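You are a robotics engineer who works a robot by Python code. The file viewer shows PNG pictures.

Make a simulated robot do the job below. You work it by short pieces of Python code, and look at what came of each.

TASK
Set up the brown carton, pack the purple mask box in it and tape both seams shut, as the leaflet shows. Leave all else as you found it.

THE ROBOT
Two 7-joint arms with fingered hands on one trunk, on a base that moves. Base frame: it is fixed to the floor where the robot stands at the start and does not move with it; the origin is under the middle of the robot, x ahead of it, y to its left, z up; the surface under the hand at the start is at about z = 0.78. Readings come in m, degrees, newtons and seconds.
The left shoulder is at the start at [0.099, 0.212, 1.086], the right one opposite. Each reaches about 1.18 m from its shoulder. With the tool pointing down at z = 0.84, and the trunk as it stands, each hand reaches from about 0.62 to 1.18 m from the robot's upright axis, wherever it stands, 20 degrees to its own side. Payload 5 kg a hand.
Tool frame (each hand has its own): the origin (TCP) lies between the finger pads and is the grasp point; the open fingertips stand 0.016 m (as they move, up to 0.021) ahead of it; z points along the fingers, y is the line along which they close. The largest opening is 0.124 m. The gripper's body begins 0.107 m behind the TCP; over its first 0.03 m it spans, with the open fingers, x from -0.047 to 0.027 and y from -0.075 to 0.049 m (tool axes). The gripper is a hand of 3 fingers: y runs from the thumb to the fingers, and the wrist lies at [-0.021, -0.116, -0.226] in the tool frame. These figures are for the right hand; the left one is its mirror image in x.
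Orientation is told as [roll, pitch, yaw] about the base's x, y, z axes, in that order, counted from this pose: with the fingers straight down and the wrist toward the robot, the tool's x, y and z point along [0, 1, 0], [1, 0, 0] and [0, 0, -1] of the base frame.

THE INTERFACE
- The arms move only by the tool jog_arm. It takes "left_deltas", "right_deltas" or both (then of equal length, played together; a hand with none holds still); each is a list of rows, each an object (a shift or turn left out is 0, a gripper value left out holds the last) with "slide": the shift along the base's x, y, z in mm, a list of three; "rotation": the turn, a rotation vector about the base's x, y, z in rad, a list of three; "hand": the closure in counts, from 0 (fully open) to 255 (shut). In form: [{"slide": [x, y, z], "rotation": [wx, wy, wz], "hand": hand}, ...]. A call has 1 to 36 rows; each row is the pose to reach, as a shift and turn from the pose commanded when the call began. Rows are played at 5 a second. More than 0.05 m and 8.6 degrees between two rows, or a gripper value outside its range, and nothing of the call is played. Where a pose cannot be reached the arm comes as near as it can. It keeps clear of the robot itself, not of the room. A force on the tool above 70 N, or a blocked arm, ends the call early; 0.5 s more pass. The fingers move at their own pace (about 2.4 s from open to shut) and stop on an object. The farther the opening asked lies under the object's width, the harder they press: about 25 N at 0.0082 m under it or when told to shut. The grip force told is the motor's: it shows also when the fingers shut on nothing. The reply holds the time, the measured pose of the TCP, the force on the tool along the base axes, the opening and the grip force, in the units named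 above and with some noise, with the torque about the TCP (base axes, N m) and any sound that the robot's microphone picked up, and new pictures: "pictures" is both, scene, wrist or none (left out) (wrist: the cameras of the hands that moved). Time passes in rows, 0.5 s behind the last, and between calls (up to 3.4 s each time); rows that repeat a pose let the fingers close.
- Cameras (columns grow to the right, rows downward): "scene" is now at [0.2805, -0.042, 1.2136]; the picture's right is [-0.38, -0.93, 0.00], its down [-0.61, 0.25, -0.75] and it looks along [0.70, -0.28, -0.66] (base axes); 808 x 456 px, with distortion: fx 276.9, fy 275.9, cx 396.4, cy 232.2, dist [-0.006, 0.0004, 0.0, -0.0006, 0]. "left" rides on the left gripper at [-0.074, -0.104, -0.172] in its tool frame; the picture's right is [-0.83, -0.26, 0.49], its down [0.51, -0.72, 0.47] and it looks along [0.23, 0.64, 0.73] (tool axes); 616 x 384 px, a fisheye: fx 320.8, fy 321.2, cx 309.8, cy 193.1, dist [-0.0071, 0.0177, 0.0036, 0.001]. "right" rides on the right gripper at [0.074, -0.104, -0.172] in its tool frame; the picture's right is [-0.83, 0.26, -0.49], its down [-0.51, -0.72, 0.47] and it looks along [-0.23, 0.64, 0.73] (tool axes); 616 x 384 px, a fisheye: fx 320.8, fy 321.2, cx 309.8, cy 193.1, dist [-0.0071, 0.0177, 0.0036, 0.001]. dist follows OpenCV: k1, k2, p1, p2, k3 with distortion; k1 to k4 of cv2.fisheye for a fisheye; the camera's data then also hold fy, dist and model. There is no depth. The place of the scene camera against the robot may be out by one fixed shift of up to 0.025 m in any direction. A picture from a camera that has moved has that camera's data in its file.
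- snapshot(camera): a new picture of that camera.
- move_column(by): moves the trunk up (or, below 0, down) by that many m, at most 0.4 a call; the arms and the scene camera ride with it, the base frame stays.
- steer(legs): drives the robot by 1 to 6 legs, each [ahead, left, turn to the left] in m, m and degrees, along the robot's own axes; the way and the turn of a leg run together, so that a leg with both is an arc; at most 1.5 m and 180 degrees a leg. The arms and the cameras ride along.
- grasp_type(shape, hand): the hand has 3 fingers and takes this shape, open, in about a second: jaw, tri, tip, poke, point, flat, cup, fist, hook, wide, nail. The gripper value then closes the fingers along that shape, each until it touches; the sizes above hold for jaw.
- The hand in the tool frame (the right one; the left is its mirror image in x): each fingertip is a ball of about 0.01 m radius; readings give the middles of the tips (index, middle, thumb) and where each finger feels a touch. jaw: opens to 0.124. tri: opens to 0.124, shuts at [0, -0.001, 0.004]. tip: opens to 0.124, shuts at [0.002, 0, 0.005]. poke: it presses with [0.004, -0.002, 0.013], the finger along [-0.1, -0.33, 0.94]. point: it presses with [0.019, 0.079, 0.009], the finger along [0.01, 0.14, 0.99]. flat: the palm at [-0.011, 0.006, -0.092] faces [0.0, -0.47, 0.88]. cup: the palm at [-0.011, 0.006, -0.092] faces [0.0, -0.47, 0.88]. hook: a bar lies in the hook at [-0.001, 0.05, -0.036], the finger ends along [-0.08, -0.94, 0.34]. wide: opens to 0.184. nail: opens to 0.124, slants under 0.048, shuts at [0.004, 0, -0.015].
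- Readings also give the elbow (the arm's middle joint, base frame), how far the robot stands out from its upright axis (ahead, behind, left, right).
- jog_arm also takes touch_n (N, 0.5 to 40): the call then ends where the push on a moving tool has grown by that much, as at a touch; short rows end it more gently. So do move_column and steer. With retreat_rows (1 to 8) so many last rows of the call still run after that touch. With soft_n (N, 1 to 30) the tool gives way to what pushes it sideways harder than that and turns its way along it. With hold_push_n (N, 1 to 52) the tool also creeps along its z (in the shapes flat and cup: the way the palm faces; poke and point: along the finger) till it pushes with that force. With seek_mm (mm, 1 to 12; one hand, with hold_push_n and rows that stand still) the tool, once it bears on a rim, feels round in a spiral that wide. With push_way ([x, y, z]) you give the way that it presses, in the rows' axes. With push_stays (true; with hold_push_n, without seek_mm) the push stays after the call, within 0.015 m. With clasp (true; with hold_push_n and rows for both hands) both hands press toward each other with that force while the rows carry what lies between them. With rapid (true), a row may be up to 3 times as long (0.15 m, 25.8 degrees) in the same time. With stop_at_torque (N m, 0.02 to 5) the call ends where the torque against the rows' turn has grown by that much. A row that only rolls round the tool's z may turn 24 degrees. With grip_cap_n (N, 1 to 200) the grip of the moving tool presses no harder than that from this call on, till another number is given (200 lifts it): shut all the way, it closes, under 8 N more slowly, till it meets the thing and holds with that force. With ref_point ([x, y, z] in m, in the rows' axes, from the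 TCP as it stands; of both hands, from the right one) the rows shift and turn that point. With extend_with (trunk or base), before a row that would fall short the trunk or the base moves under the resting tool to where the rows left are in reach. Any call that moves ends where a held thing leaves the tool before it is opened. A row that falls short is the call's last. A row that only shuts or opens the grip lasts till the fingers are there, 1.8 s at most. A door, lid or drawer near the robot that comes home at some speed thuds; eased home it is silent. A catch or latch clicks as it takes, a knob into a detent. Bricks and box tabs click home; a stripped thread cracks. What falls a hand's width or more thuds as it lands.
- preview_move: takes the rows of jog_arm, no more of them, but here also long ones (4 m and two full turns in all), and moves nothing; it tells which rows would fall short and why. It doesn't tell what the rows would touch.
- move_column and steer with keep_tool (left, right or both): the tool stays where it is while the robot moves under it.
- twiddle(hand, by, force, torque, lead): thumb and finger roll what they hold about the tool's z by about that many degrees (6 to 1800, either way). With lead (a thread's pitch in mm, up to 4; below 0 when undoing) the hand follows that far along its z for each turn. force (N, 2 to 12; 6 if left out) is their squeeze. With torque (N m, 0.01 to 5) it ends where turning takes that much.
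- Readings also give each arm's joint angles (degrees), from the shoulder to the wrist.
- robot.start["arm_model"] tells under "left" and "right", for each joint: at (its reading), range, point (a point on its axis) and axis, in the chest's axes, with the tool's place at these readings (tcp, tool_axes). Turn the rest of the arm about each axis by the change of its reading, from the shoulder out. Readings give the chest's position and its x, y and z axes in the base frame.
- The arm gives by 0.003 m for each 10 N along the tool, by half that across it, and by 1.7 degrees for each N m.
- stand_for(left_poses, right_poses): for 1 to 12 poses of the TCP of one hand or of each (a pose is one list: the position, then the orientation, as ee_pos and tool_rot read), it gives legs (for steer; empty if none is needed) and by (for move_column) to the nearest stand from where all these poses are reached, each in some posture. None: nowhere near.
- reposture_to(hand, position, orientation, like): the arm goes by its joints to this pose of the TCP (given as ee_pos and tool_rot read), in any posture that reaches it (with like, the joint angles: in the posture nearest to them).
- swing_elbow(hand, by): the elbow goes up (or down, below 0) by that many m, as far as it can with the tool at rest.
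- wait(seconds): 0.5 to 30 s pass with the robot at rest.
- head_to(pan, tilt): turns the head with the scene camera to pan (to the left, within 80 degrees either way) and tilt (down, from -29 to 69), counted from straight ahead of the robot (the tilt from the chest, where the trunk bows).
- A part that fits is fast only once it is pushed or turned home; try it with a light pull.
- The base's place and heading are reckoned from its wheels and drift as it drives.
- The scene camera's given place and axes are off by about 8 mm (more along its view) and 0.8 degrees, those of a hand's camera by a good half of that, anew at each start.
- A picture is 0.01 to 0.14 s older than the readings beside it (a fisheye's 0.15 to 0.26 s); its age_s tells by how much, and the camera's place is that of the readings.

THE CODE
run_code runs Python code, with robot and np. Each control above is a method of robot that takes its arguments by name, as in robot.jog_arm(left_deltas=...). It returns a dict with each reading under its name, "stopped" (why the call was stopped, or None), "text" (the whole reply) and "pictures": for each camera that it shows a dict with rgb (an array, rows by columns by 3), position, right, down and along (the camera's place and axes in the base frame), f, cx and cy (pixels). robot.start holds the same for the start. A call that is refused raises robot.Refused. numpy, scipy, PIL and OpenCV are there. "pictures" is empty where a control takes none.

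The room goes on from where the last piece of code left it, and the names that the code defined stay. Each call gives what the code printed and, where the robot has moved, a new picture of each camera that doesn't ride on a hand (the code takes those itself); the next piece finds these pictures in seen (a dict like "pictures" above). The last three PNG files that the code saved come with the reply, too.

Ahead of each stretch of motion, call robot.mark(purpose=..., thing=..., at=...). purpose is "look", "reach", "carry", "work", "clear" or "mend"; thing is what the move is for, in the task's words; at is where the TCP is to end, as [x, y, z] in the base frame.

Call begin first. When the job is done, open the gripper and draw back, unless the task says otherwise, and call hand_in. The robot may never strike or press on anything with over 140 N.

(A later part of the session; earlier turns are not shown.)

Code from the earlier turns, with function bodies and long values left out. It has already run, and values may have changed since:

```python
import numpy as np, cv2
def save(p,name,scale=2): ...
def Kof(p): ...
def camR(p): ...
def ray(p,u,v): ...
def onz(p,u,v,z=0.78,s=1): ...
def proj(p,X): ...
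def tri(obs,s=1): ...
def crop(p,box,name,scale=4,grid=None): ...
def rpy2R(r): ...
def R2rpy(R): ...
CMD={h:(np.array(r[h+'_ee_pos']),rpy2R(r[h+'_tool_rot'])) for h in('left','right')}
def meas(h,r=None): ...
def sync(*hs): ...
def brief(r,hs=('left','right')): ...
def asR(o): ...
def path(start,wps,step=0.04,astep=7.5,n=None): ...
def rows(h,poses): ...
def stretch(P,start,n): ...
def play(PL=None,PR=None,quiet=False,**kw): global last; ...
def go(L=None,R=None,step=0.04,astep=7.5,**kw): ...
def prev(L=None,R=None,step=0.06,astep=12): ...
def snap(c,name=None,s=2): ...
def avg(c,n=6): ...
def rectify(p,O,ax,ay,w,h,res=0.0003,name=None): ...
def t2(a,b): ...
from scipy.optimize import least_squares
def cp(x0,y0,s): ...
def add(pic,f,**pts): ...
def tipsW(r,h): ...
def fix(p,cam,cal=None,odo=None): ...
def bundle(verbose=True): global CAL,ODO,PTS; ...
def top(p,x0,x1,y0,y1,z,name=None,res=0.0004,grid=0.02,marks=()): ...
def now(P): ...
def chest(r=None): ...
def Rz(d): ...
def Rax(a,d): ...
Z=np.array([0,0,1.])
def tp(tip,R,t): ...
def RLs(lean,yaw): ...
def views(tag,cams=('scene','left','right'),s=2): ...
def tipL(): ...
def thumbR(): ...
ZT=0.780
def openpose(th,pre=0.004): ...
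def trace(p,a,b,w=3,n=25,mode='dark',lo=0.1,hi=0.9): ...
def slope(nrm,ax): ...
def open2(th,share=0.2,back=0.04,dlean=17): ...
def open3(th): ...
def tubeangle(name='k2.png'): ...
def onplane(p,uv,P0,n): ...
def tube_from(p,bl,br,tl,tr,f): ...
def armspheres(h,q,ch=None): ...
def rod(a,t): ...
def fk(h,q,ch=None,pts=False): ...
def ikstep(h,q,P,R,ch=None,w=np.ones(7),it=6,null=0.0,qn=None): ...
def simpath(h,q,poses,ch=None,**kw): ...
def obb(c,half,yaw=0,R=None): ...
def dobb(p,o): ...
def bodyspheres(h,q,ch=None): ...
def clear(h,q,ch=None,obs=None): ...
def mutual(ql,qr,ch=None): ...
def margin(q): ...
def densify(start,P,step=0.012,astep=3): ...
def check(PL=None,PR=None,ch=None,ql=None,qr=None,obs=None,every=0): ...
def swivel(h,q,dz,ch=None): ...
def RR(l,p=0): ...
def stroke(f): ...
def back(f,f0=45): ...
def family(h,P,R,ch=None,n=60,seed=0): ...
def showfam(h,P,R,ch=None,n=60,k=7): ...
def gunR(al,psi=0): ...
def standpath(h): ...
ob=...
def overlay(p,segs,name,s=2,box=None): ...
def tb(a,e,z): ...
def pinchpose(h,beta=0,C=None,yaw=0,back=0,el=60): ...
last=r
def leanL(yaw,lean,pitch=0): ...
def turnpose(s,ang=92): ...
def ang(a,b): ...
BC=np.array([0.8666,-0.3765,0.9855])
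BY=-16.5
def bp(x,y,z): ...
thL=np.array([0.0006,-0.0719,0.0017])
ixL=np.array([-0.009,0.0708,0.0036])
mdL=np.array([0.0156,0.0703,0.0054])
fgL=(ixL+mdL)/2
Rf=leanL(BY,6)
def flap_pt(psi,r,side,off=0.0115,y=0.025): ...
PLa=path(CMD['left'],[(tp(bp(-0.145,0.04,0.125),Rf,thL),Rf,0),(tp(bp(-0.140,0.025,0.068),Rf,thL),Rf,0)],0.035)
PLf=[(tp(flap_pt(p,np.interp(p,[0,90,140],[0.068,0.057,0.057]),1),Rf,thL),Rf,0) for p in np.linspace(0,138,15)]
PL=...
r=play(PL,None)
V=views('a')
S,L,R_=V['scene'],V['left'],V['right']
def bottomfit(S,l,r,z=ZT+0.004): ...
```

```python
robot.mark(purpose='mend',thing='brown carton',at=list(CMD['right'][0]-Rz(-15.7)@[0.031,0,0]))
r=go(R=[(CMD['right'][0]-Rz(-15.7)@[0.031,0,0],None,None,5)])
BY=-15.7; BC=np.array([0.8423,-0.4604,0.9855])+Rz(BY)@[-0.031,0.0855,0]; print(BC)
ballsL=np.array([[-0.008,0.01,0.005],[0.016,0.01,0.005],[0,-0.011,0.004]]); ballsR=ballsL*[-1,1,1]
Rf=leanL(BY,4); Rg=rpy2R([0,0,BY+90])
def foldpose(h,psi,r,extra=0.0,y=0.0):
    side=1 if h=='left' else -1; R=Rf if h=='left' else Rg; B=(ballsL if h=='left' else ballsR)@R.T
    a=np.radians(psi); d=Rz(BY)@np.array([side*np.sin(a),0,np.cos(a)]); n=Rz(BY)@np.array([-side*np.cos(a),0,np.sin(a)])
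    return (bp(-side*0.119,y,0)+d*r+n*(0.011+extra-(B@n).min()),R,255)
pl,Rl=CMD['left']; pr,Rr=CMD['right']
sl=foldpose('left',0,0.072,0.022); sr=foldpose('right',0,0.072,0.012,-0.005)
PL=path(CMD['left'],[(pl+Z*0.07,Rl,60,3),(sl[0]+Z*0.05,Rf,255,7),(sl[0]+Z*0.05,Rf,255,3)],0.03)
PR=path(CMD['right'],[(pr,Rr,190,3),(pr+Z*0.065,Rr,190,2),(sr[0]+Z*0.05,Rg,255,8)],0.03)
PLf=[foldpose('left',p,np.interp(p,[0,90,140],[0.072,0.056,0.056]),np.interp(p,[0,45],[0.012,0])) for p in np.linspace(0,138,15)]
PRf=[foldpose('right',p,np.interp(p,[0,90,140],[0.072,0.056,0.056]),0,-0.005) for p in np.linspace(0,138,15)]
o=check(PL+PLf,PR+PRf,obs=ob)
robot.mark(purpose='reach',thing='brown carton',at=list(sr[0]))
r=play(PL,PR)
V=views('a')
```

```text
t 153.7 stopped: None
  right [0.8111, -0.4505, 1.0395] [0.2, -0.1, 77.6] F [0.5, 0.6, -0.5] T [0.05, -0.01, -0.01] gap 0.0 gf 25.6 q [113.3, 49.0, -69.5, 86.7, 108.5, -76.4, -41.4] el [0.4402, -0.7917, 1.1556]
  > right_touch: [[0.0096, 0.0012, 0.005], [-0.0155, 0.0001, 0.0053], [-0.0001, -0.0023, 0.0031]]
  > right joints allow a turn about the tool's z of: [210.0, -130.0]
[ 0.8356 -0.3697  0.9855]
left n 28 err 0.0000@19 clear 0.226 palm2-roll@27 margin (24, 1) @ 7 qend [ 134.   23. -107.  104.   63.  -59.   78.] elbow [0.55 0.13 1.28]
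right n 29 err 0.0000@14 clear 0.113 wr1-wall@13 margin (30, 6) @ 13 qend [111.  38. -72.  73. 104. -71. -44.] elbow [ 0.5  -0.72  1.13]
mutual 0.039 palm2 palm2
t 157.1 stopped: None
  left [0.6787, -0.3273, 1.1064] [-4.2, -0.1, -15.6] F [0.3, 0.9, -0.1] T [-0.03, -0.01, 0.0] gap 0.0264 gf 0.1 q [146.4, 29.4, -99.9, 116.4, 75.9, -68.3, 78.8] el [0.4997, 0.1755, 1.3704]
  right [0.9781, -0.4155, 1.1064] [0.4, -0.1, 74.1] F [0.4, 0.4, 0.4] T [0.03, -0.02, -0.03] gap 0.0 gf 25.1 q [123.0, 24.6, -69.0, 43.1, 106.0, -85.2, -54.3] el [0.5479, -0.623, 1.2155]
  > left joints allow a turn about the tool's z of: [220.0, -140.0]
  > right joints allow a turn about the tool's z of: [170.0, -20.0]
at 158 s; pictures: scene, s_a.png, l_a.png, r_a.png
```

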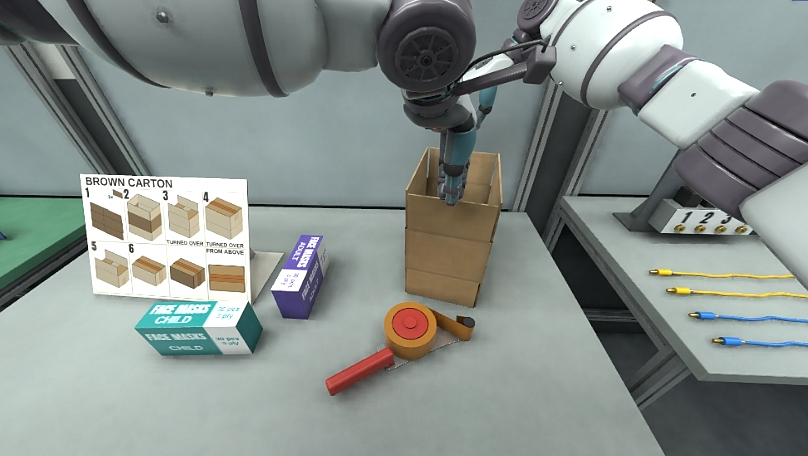

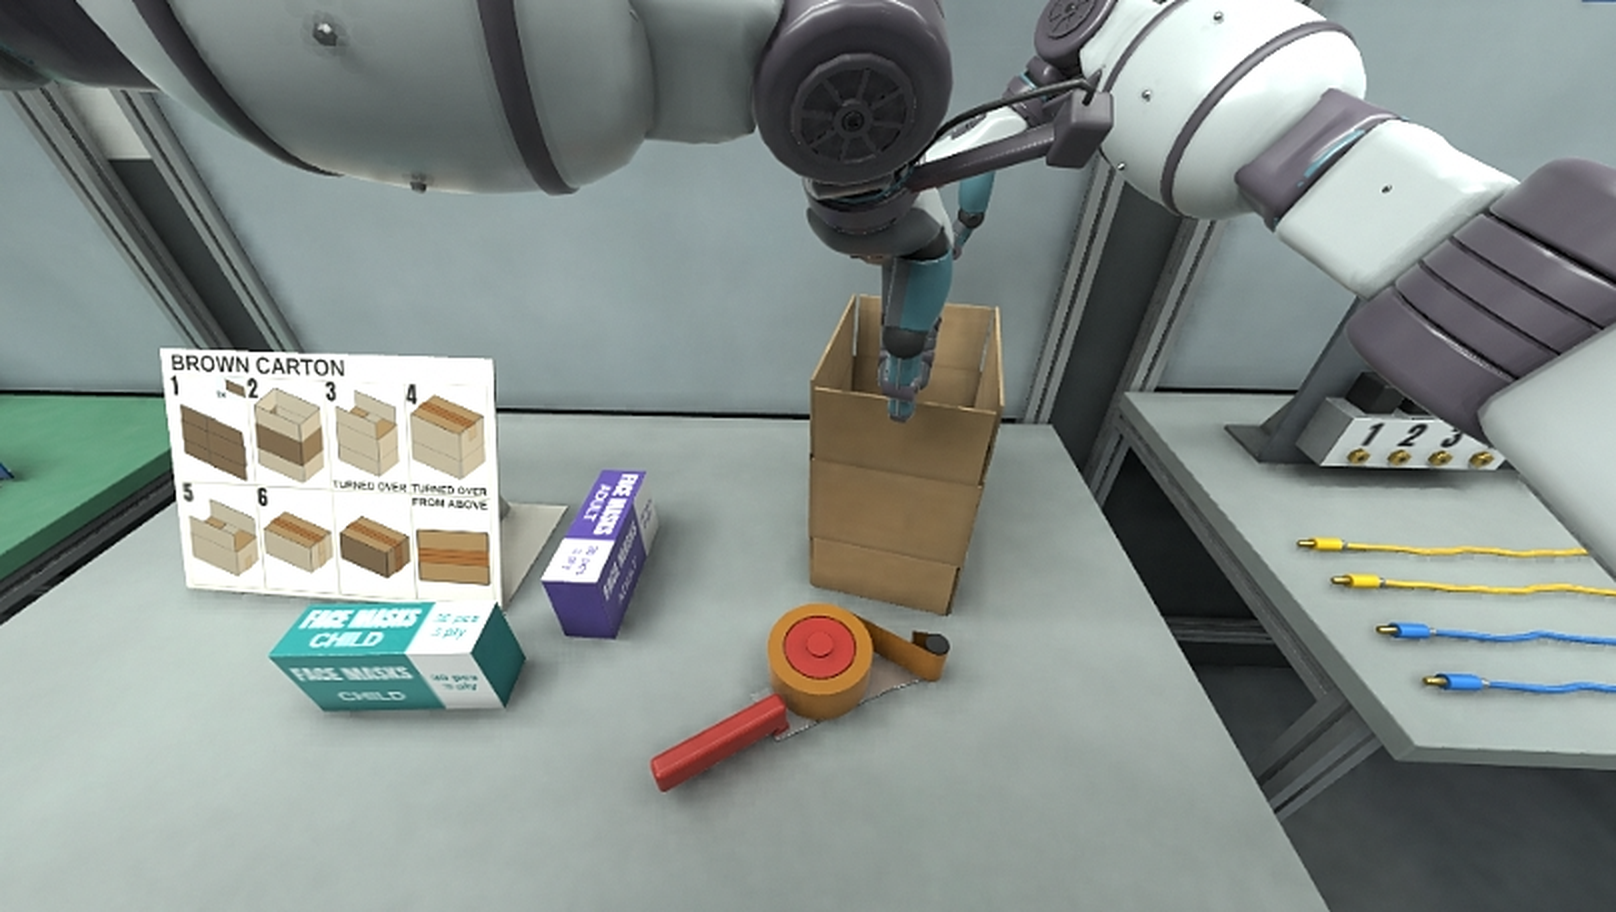

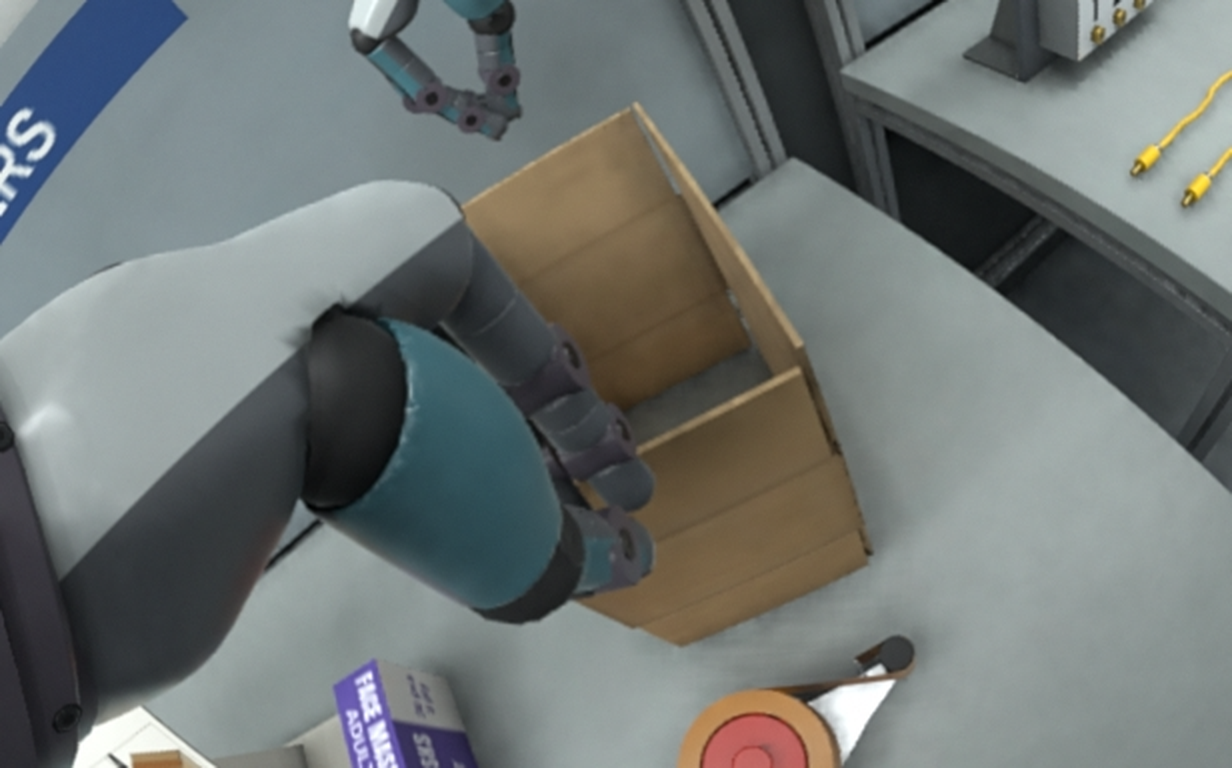

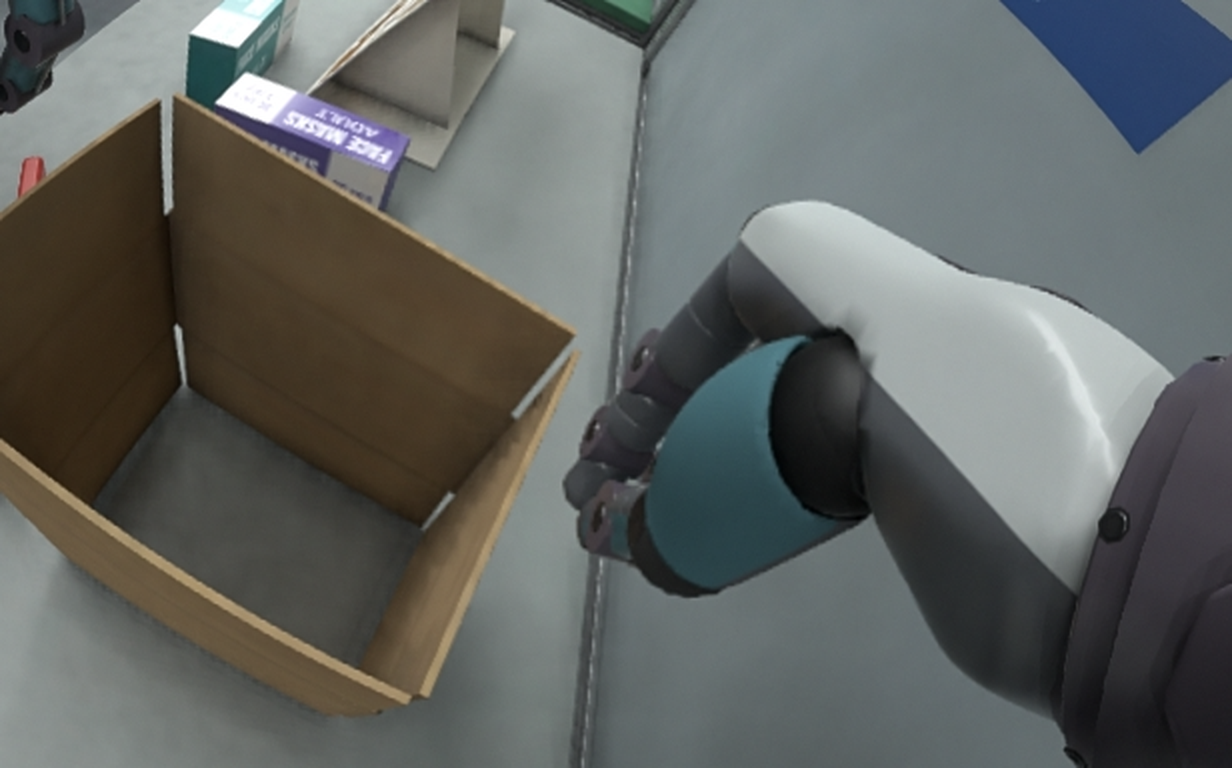

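```python
S,L,R_=V['scene'],V['left'],V['right']
pts={'short near L':[(S,812,389),(R_,158,101)],'short near R':[(S,994,413),(L,798,371)],'longL near':[(S,811,379),(R_,177,96)],'longL far':[(S,853,294),(R_,573,334)],
 'longR near':[(S,1003,404),(L,801,346)],'longR far':[(S,998,308),(L,635,104),(R_,408,700)],'short far R':[(S,993,307),(L,631,108),(R_,423,695)],'short far L':[(S,859,295),(R_,577,353)],'hinge NR':[(S,984,487),(L,838,453)],'hinge NL':[(S,810,456),(R_,169,213)]}
Q={}
for k,v in pts.items(): Q[k],e=tri(v,2); print(k,Q[k],e)
print(ang('longL near','longL far'),ang('longR near','longR far'),ang('short near R','short near L'),ang('short far R','short far L'),ang('hinge NR','hinge NL'))
print(np.mean([Q[k] for k in Q if k.startswith('long')],0),np.mean([Q[k] for k in Q if k.startswith('short')],0))
```

```text
short near L [ 0.7414 -0.2541  1.0677] [0.0009, 0.0009]
short near R [ 0.695  -0.4116  1.0684] [0.0, 0.0]
longL near [ 0.7517 -0.2532  1.0731] [0.0005, 0.0005]
longL far [ 0.9758 -0.3157  1.0721] [0.0011, 0.0011]
longR near [ 0.6976 -0.4183  1.076 ] [0.0004, 0.0004]
longR far [ 0.9246 -0.4837  1.0726] [0.0011, 0.0014, 0.0003]
short far R [ 0.9299 -0.4807  1.0704] [0.0013, 0.0014, 0.0006]
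short far L [ 0.9795 -0.3237  1.0695] [0.0009, 0.0009]
hinge NR [ 0.6951 -0.4182  0.9839] [0.0016, 0.0016]
hinge NL [ 0.7466 -0.2529  0.9854] [0.0004, 0.0004]
(np.float64(-15.6), np.float64(0.2326)) (np.float64(-16.1), np.float64(0.2363)) (np.float64(73.6), np.float64(0.1642)) (np.float64(72.5), np.float64(0.1646)) (np.float64(72.7), np.float64(0.1732))
[ 0.8374 -0.3677  1.0734] [ 0.8365 -0.3675  1.069 ]
at 158 s; pictures: none, as the robot has not moved
```

```python
BC=np.array([0.837,-0.3677,0.9845]); BY=-16.0
def fl(p): return foldpose('left',p,np.interp(p,[0,90,140],[0.072,0.056,0.056]),np.interp(p,[0,45],[0.012,0]))
def fr(p): return foldpose('right',p,np.interp(p,[0,90,140],[0.072,0.056,0.056]),0,-0.008)
sl=foldpose('left',0,0.072,0.022); sr=foldpose('right',0,0.072,0.010,-0.008)
robot.mark(purpose='work',thing='brown carton',at=list(fr(138)[0]))
ps=np.linspace(0,60,9)
r=play(path(CMD['left'],[(*sl,3)])+[fl(p) for p in ps]+[fl(60)]*3,path(CMD['right'],[(*sr,3)])+[fr(p) for p in ps]+[fr(60)]*3)
V=views('a')
```

```text
t 161.7 stopped: None
  left [0.7638, -0.3468, 1.033] [-3.8, 0.1, -15.7] F [-0.5, 1.0, 1.8] T [-0.04, 0.01, 0.0] gap 0.0001 gf 25.3 q [140.0, 24.5, -104.2, 105.2, 70.7, -62.3, 74.7] el [0.5315, 0.1382, 1.3238]
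  right [0.9072, -0.3959, 1.0328] [0.4, -0.3, 74.1] F [2.7, -1.1, 3.6] T [0.02, -0.03, -0.01] gap 0.0 gf 25.1 q [115.8, 35.9, -70.8, 68.8, 105.5, -76.1, -43.2] el [0.5087, -0.7045, 1.1599]
  > left_mean force: [-2.49, 1.86, 2.97]
  > right_mean force: [1.9, -1.23, 3.98]
  > left joints allow a turn about the tool's z of: [210.0, -140.0]
  > right joints allow a turn about the tool's z of: [220.0, -60.0]
at 162 s; pictures: scene, s_a.png, l_a.png, r_a.png
```

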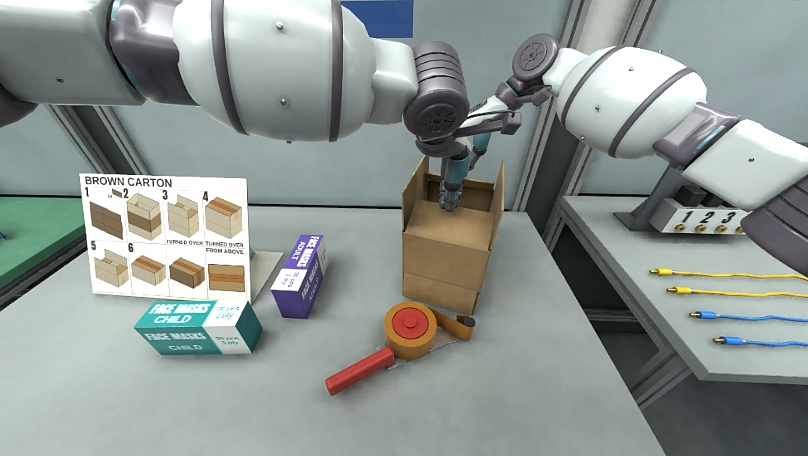

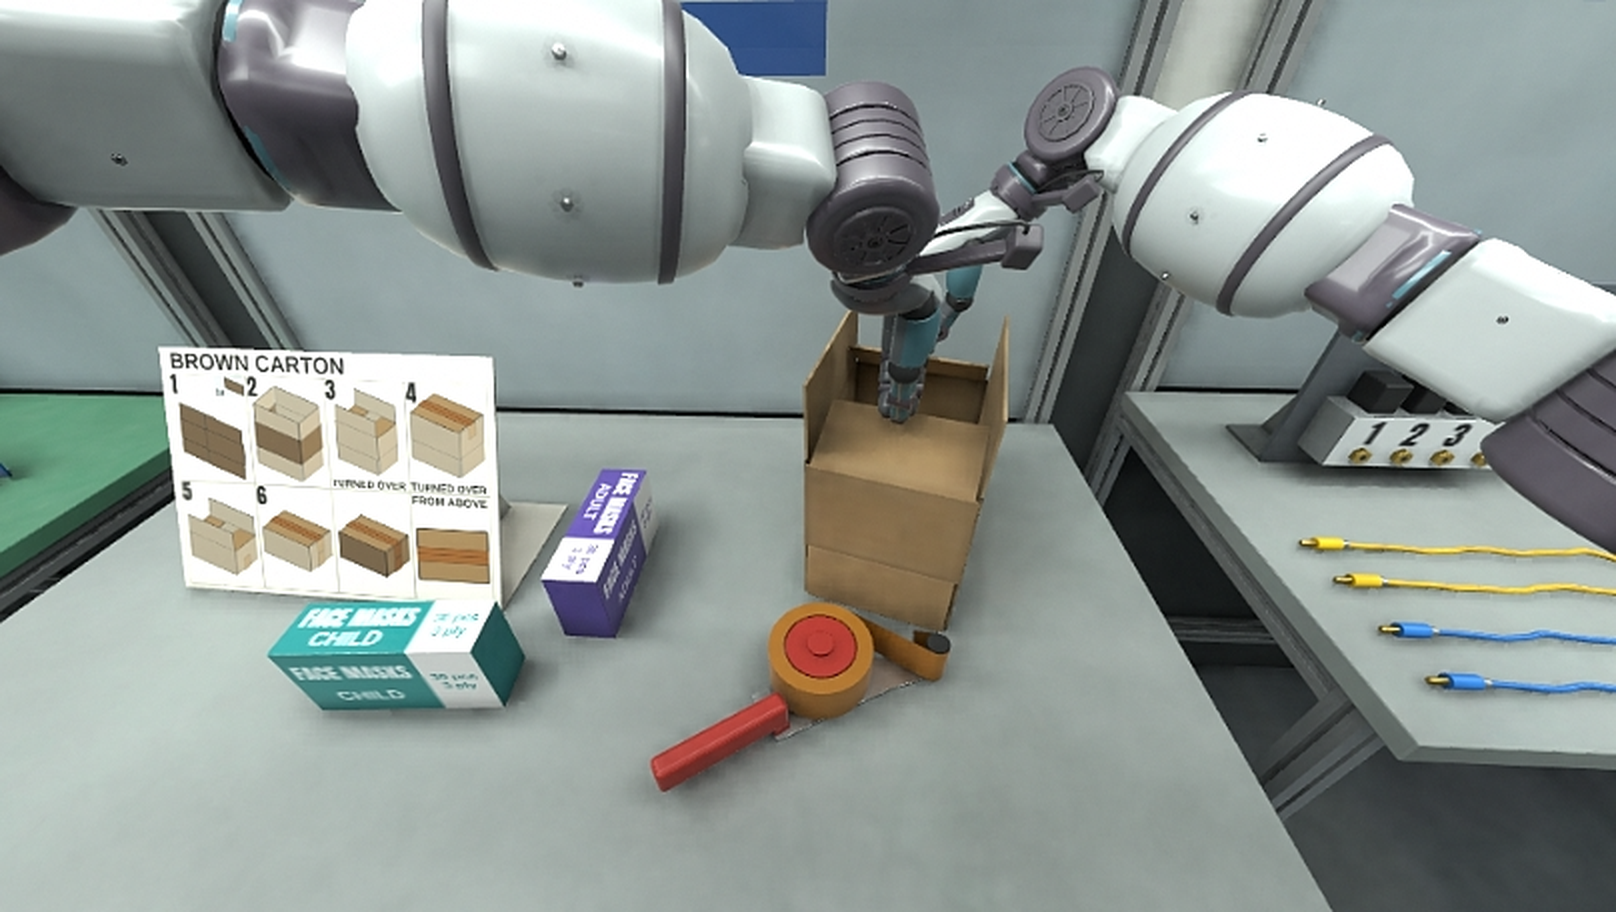

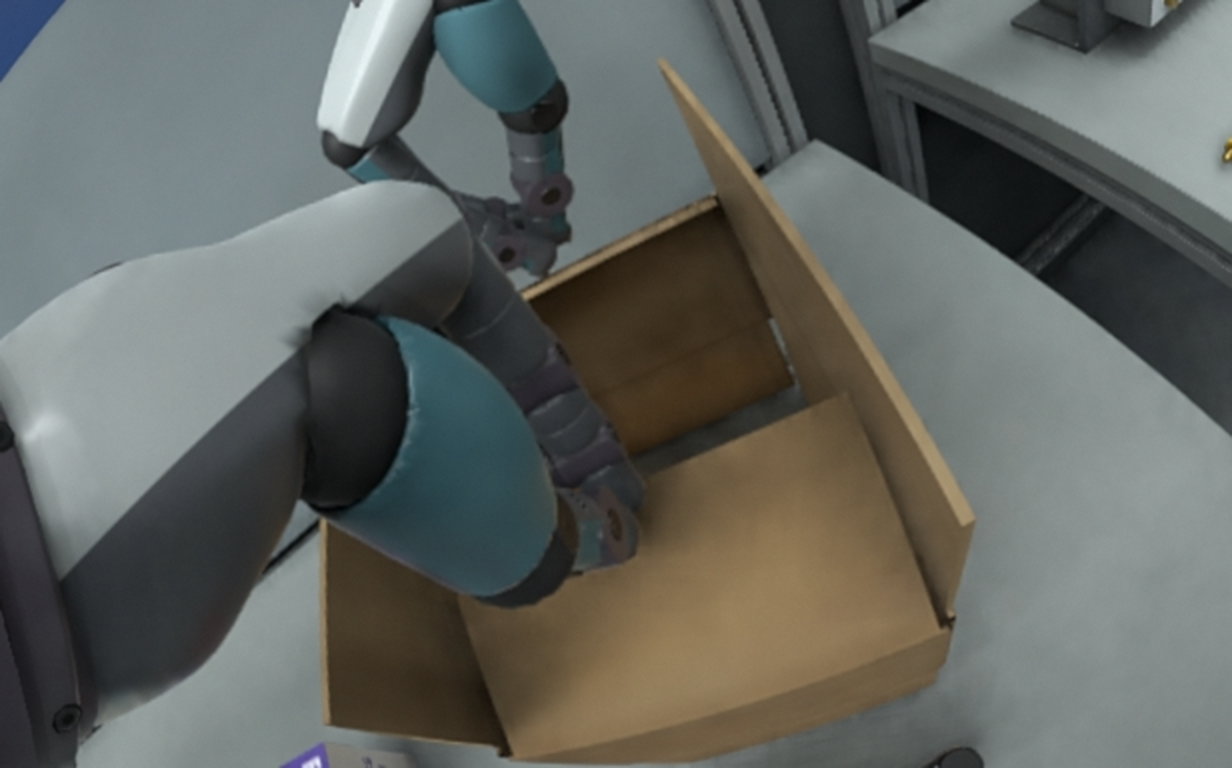

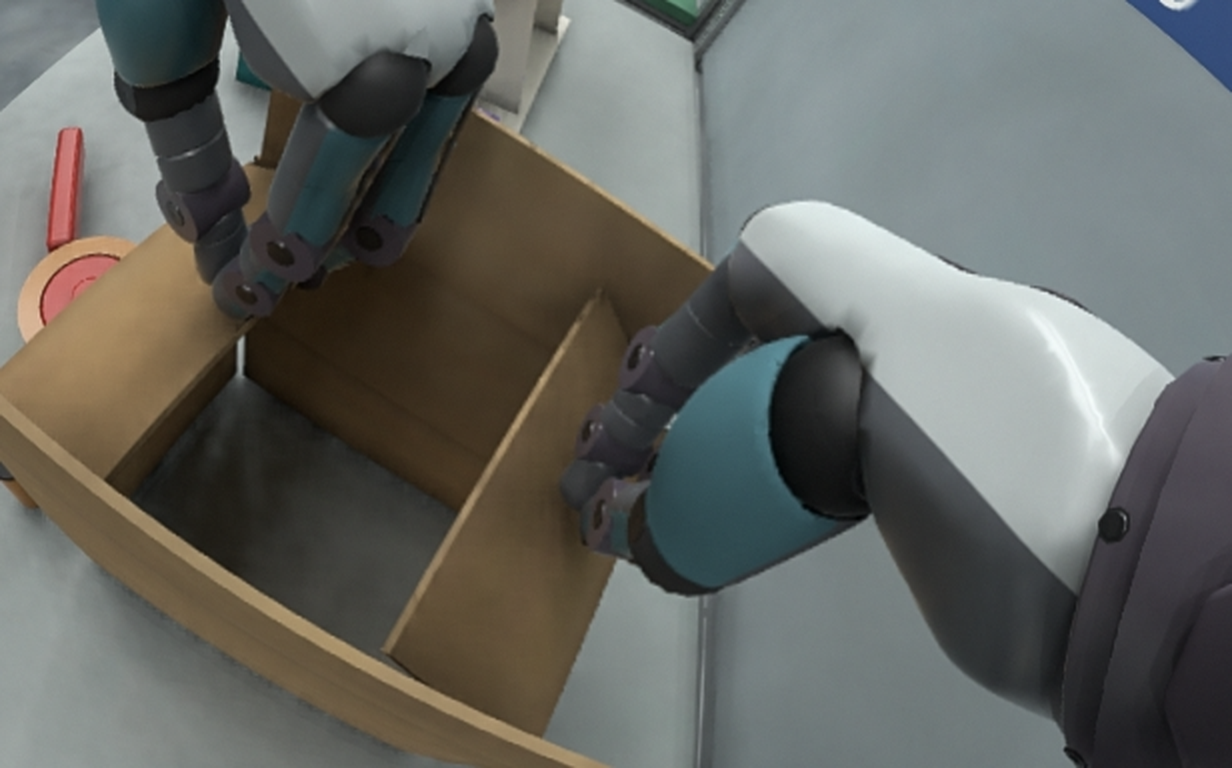

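```python
S,L,R_=V['scene'],V['left'],V['right']
pts={'hinge NL':[(S,806,462),(L,503,751),(R_,256,164)],'hinge NR':[(S,980,500),(L,951,622)],'near tip R':[(S,984,424),(L,847,394)],'far tip R':[(S,989,366),(L,716,199),(R_,387,654)],'far tip L':[(S,853,346),(R_,600,288)],'longR far':[(S,1008,316),(L,663,62)],'longR near':[(S,1006,424),(L,970,523)],'longL near':[(S,804,388),(L,327,722)]}
Q={}
for k,v in pts.items(): Q[k],e=tri(v,2); print(k,Q[k],e)
print(ang('longR near','longR far'),ang('hinge NR','hinge NL'),ang('far tip R','far tip L'))
m=(Q['hinge NL']+Q['hinge NR'])/2; print(m+Rz(ang('longR near','longR far')[0])@[0.119,0,0])
print(tipsW(last,'left'),tipsW(last,'right'))
```

```text
hinge NL [ 0.7335 -0.2483  0.9865] [0.0012, 0.0018, 0.0016]
hinge NR [ 0.6715 -0.4082  0.9857] [0.0005, 0.0005]
near tip R [ 0.7429 -0.4275  1.0232] [0.0031, 0.0031]
far tip R [ 0.8376 -0.4553  1.038 ] [0.0013, 0.0004, 0.0017]
far tip L [ 0.8941 -0.3067  1.0395] [0.0018, 0.0018]
longR far [ 0.8915 -0.4841  1.0744] [0.0003, 0.0003]
longR near [ 0.6749 -0.4143  1.0683] [0.0, 0.0]
longL near [ 0.7397 -0.2445  1.0697] [0.0009, 0.0009]
(np.float64(-17.8), np.float64(0.2277)) (np.float64(68.8), np.float64(0.1714)) (np.float64(69.2), np.float64(0.1589))
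[ 0.8158 -0.3646  0.9861]
[array([ 0.7669, -0.3531,  1.0289]), array([ 0.7691, -0.3319,  1.029 ]), array([ 0.7573, -0.343 ,  1.0304])] [array([ 0.9009, -0.3865,  1.0285]), array([ 0.923 , -0.3973,  1.03  ]), array([ 0.9074, -0.3974,  1.0305])]
at 162 s; pictures: none, as the robot has not moved
```

```python
BC=np.array([0.815,-0.368,0.9845]); BY=-19.5
def inv(h):
    f=lambda x:(foldpose(h,x[0],x[1],0,x[2])[0]-CMD[h][0])
    return least_squares(f,[60,0.06,0]).x
xl,xr=inv('left'),inv('right'); print(xl,xr)
def seqs(p1,n,s0=0,s1=1,pend=138):
    A=[];B=[]
    for s in np.linspace(s0,s1,n+1)[1:]:
        sh=Rz(BY)@[0.012*min(1,s*2),0,0]
        a=foldpose('left',xl[0]+(pend-xl[0])*s,np.interp(s,[0,0.4,1],[xl[1],0.064,0.06]),0,xl[2]); b=foldpose('right',xr[0]+(pend-xr[0])*s,np.interp(s,[0,0.4,1],[xr[1],0.052,0.055]),0,xr[2])
        A.append((a[0]+sh,a[1],None)); B.append((b[0]+sh,b[1],None))
    return A,B
A,B=seqs(0,10,0,0.62)
o=check(A,B,obs=ob)
r=play(A+[A[-1]]*3,B+[B[-1]]*3,touch_n=10)
V=views('a')
```

```text
[66.7739  0.0775  0.003 ] [48.3085  0.0483  0.0043]
left n 10 err 0.0000@1 clear 0.246 palm2-roll@9 margin (30, 1) @ 0 qend [ 136.   23. -106.  104.   66.  -60.   77.] elbow [0.54 0.13 1.29]
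right n 10 err 0.0000@0 clear 0.185 wr1-wall@0 margin (39, 6) @ 0 qend [113.  38. -72.  75. 104. -72. -41.] elbow [ 0.5  -0.72  1.14]
mutual 0.036 palm2 palm2
t 165.2 stopped: None
  left [0.7764, -0.3497, 0.9802] [-3.8, 0.1, -15.6] F [-0.2, -0.9, 2.6] T [-0.01, 0.03, 0.0] gap 0.0001 gf 25.0 q [136.0, 23.3, -106.0, 103.5, 65.9, -60.1, 76.3] el [0.5422, 0.1283, 1.2923]
  right [0.8869, -0.3895, 0.9947] [-0.3, -0.3, 74.2] F [2.1, 0.5, 9.9] T [-0.08, -0.23, 0.01] gap 0.0 gf 25.0 q [113.0, 38.4, -71.9, 74.8, 104.3, -72.1, -41.5] el [0.4933, -0.7237, 1.1397]
  > left_mean force: [0.12, -0.07, 2.29]
  > right_mean force: [1.98, 0.06, 9.87]
  > left joints allow a turn about the tool's z of: [190.0, -90.0]
  > right joints allow a turn about the tool's z of: [220.0, -110.0]
at 165 s; pictures: scene, s_a.png, l_a.png, r_a.png
```

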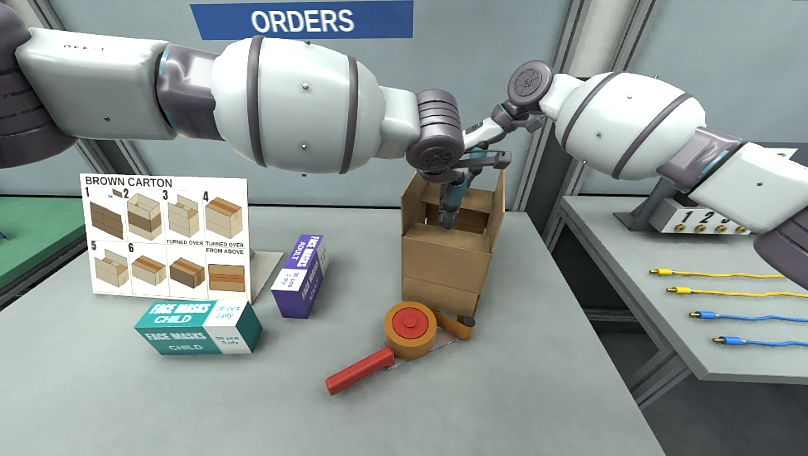

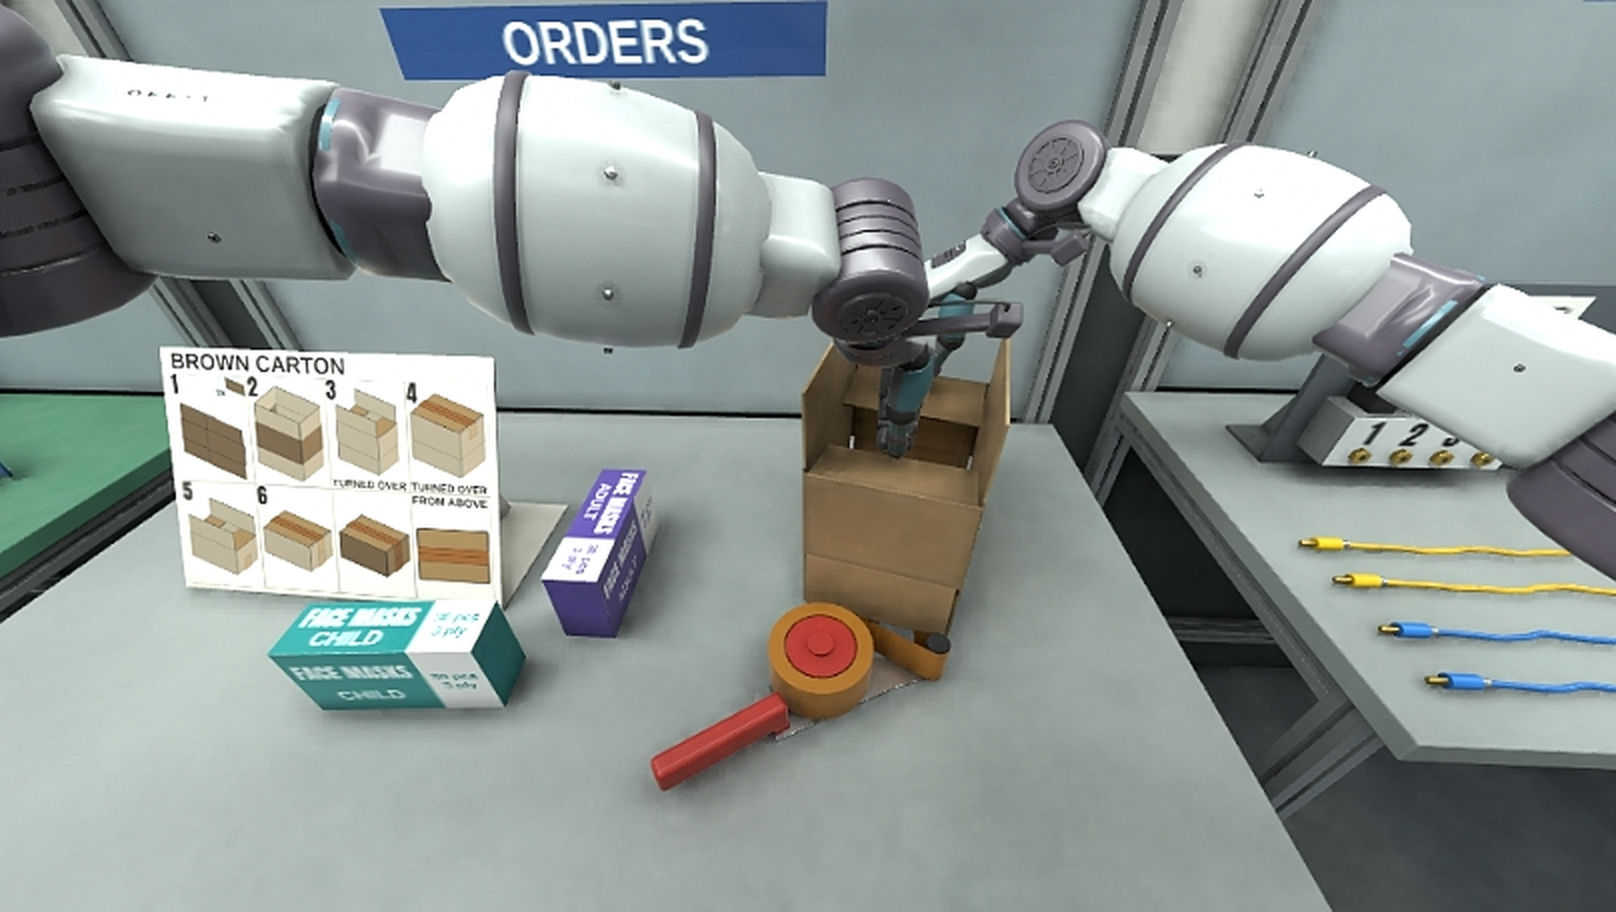

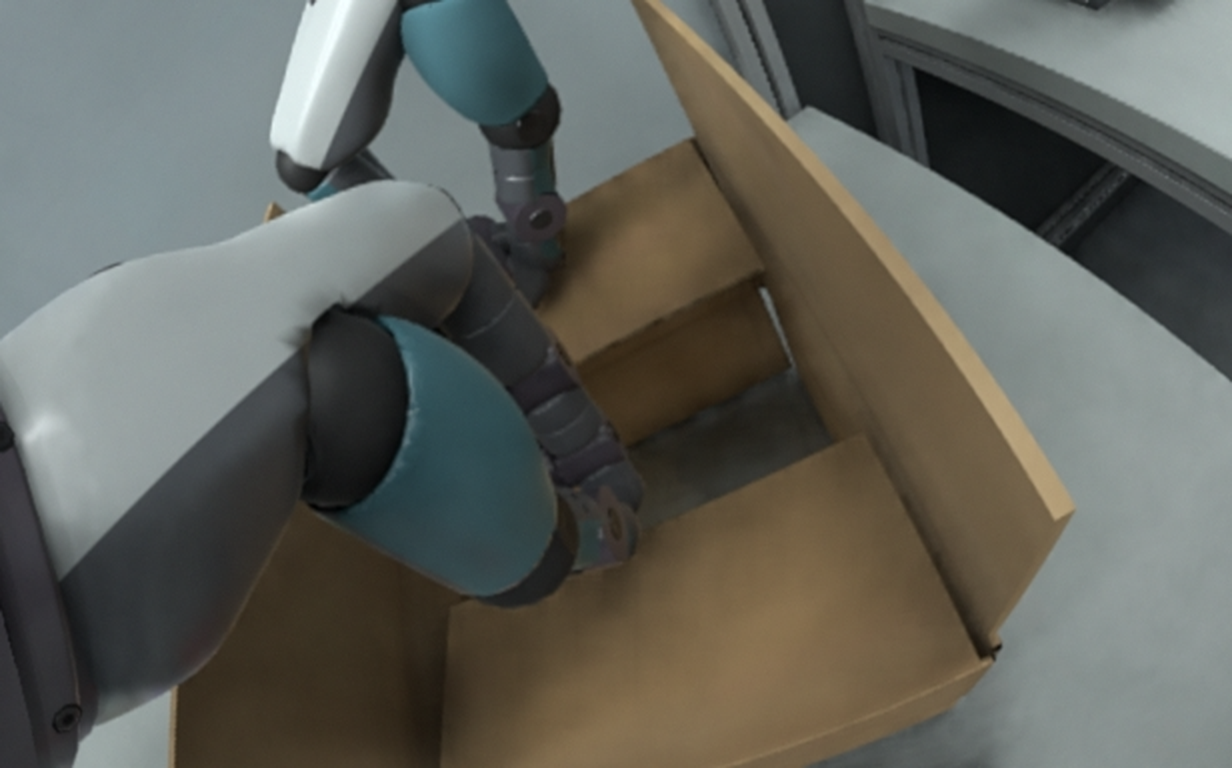

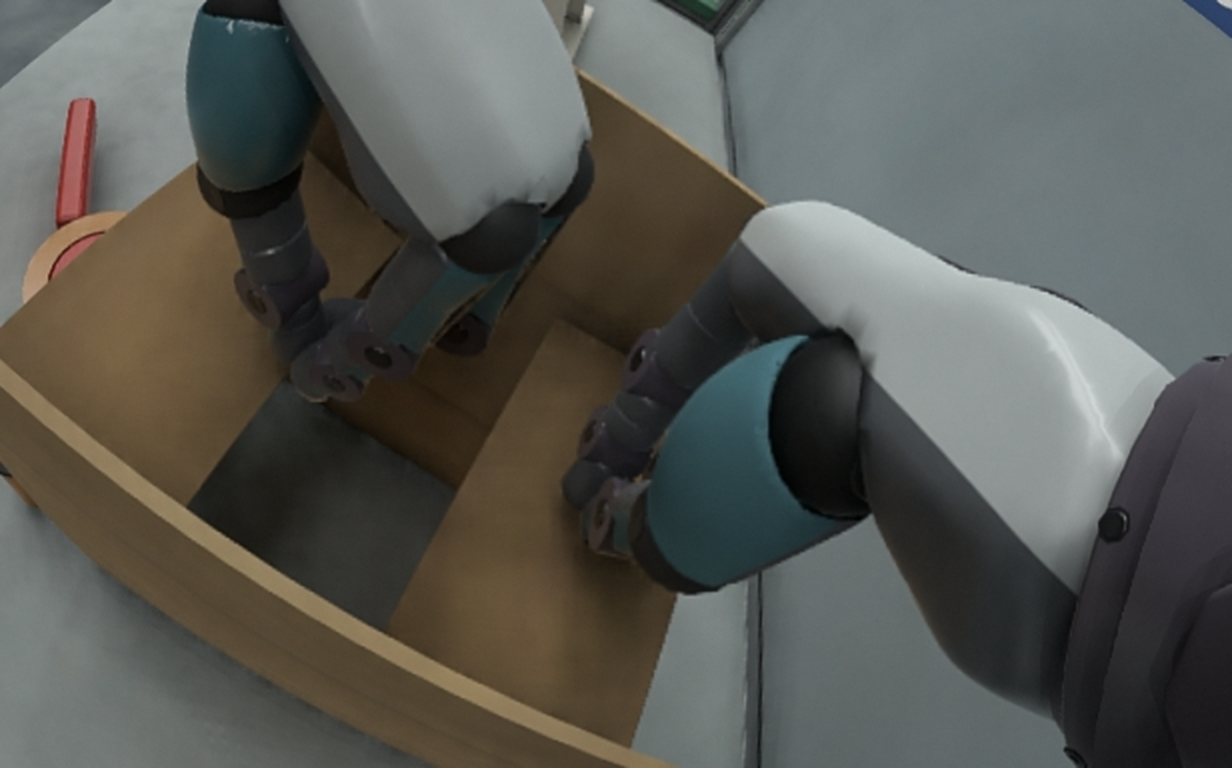

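```python
S,L,R_=V['scene'],V['left'],V['right']
pts={'hinge NR':[(S,980,505),(L,996,655)],'near tip R':[(S,967,471),(L,864,435),(R_,186,507)],'far tip R':[(S,979,425),(L,761,272)],'far hinge R':[(S,989,383),(L,694,139)],'far tip L':[(S,843,402),(R_,557,318)],'longR near':[(S,1009,426),(L,1068,515)]}
Q={}
for k,v in pts.items(): Q[k],e=tri(v,2); print(k,Q[k],e)
Q['hinge NL']=onz(S,804,472,0.9845,2); print(Q['hinge NL'])
print(ang('hinge NR','far hinge R'),ang('hinge NR','hinge NL'),ang('far tip R','far tip L'))
print(onz(S,806,598,ZT+0.003,2),onz(S,943,633,ZT+0.003,2))
print(tipsW(last,'left'),tipsW(last,'right'))
```

```text
hinge NR [ 0.6637 -0.4063  0.9863] [0.0009, 0.0009]
near tip R [ 0.7442 -0.4205  0.9651] [0.0027, 0.0092, 0.0077]
far tip R [ 0.8072 -0.4458  0.98  ] [0.0, 0.0]
far hinge R [ 0.8693 -0.4707  0.9994] [0.0006, 0.0006]
far tip L [ 0.8677 -0.2967  0.9757] [0.0005, 0.0005]
longR near [ 0.6667 -0.4125  1.0715] [0.001, 0.001]
[ 0.7191 -0.2445  0.9845]
(np.float64(-17.4), np.float64(0.2158)) (np.float64(71.1), np.float64(0.171)) (np.float64(67.9), np.float64(0.1609))
[ 0.7239 -0.248   0.783 ] [ 0.6701 -0.4046  0.783 ]
[array([ 0.7795, -0.3564,  0.9753]), array([ 0.7817, -0.3348,  0.9762]), array([ 0.7699, -0.3459,  0.9776])] [array([ 0.879 , -0.3807,  0.9894]), array([ 0.9033, -0.3926,  0.9916]), array([ 0.8871, -0.391 ,  0.9924])]
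at 165 s; pictures: none, as the robot has not moved
```

```python
BC=np.array([0.804,-0.363,0.9845]); BY=-18.5
xl,xr=inv('left'),inv('right'); print(xl,xr)
a=foldpose('left',107,0.064,0,0.003); b=foldpose('right',95,0.058,0,0.002)
A=path(CMD['left'],[(a[0],a[1],None,4),(None,None,None,4)]); B=path(CMD['right'],[(None,None,None,4),(b[0],b[1],None,4)])
r=play(A,B)
A=[(*foldpose('left',107+(136-107)*s,0.064,0,0.003)[:2],None) for s in np.linspace(0,1,9)[1:]]
B=[(*foldpose('right',95+(136-95)*s,0.058+0.004*s,0,0.002)[:2],None) for s in np.linspace(0,1,9)[1:]]
o=check(A,B,obs=ob)
r=play(A+[A[-1]]*3,B+[B[-1]]*3,touch_n=8)
V=views('a')
```

```text
[104.5482   0.0875   0.0024] [127.0947   0.0219   0.0017]
t 167.5 stopped: None
  left [0.7556, -0.3448, 0.983] [-3.8, 0.1, -15.7] F [0.9, -0.4, 3.9] T [0.01, 0.02, -0.01] gap 0.0001 gf 25.3 q [136.7, 24.8, -106.1, 107.3, 65.1, -61.1, 78.5] el [0.5387, 0.1376, 1.2974]
  right [0.8612, -0.3806, 0.9968] [0.1, -0.2, 74.1] F [-0.3, -0.3, 2.5] T [0.03, 0.0, -0.03] gap 0.0 gf 25.3 q [112.3, 40.3, -71.7, 80.2, 103.6, -71.4, -37.7] el [0.4841, -0.7351, 1.1395]
  > left joints allow a turn about the tool's z of: [180.0, -90.0]
  > right joints allow a turn about the tool's z of: [210.0, -130.0]
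left n 8 err 0.0000@0 clear 0.211 palm2-roll@7 margin (34, 1) @ 0 qend [ 135.   25. -107.  108.   62.  -60.   81.] elbow [0.54 0.14 1.28]
right n 8 err 0.0000@7 clear 0.229 wr1-wall@0 margin (44, 6) @ 0 qend [110.  41. -72.  81. 102. -69. -39.] elbow [ 0.48 -0.74  1.12]
mutual 0.028 palm2 palm2
t 169.9 stopped: None
  left [0.7493, -0.3409, 0.9539] [-3.8, 0.1, -15.7] F [2.0, 0.9, 1.2] T [-0.04, 0.02, 0.04] gap 0.0001 gf 24.8 q [134.8, 24.8, -107.7, 108.3, 61.7, -60.3, 80.9] el [0.543, 0.139, 1.286]
  right [0.8582, -0.3793, 0.9572] [0.4, -0.1, 74.3] F [-2.0, -0.6, 2.8] T [-0.03, -0.02, -0.05] gap 0.0 gf 25.4 q [110.0, 40.8, -73.2, 80.8, 103.1, -68.5, -38.9] el [0.4801, -0.7397, 1.1267]
  > left_mean force: [1.34, -0.22, 2.38]
  > right_mean force: [-1.61, 0.27, 2.32]
  > left joints allow a turn about the tool's z of: [190.0, -90.0]
  > right joints allow a turn about the tool's z of: [220.0, -130.0]
at 172 s; pictures: scene, s_a.png, l_a.png, r_a.png
```

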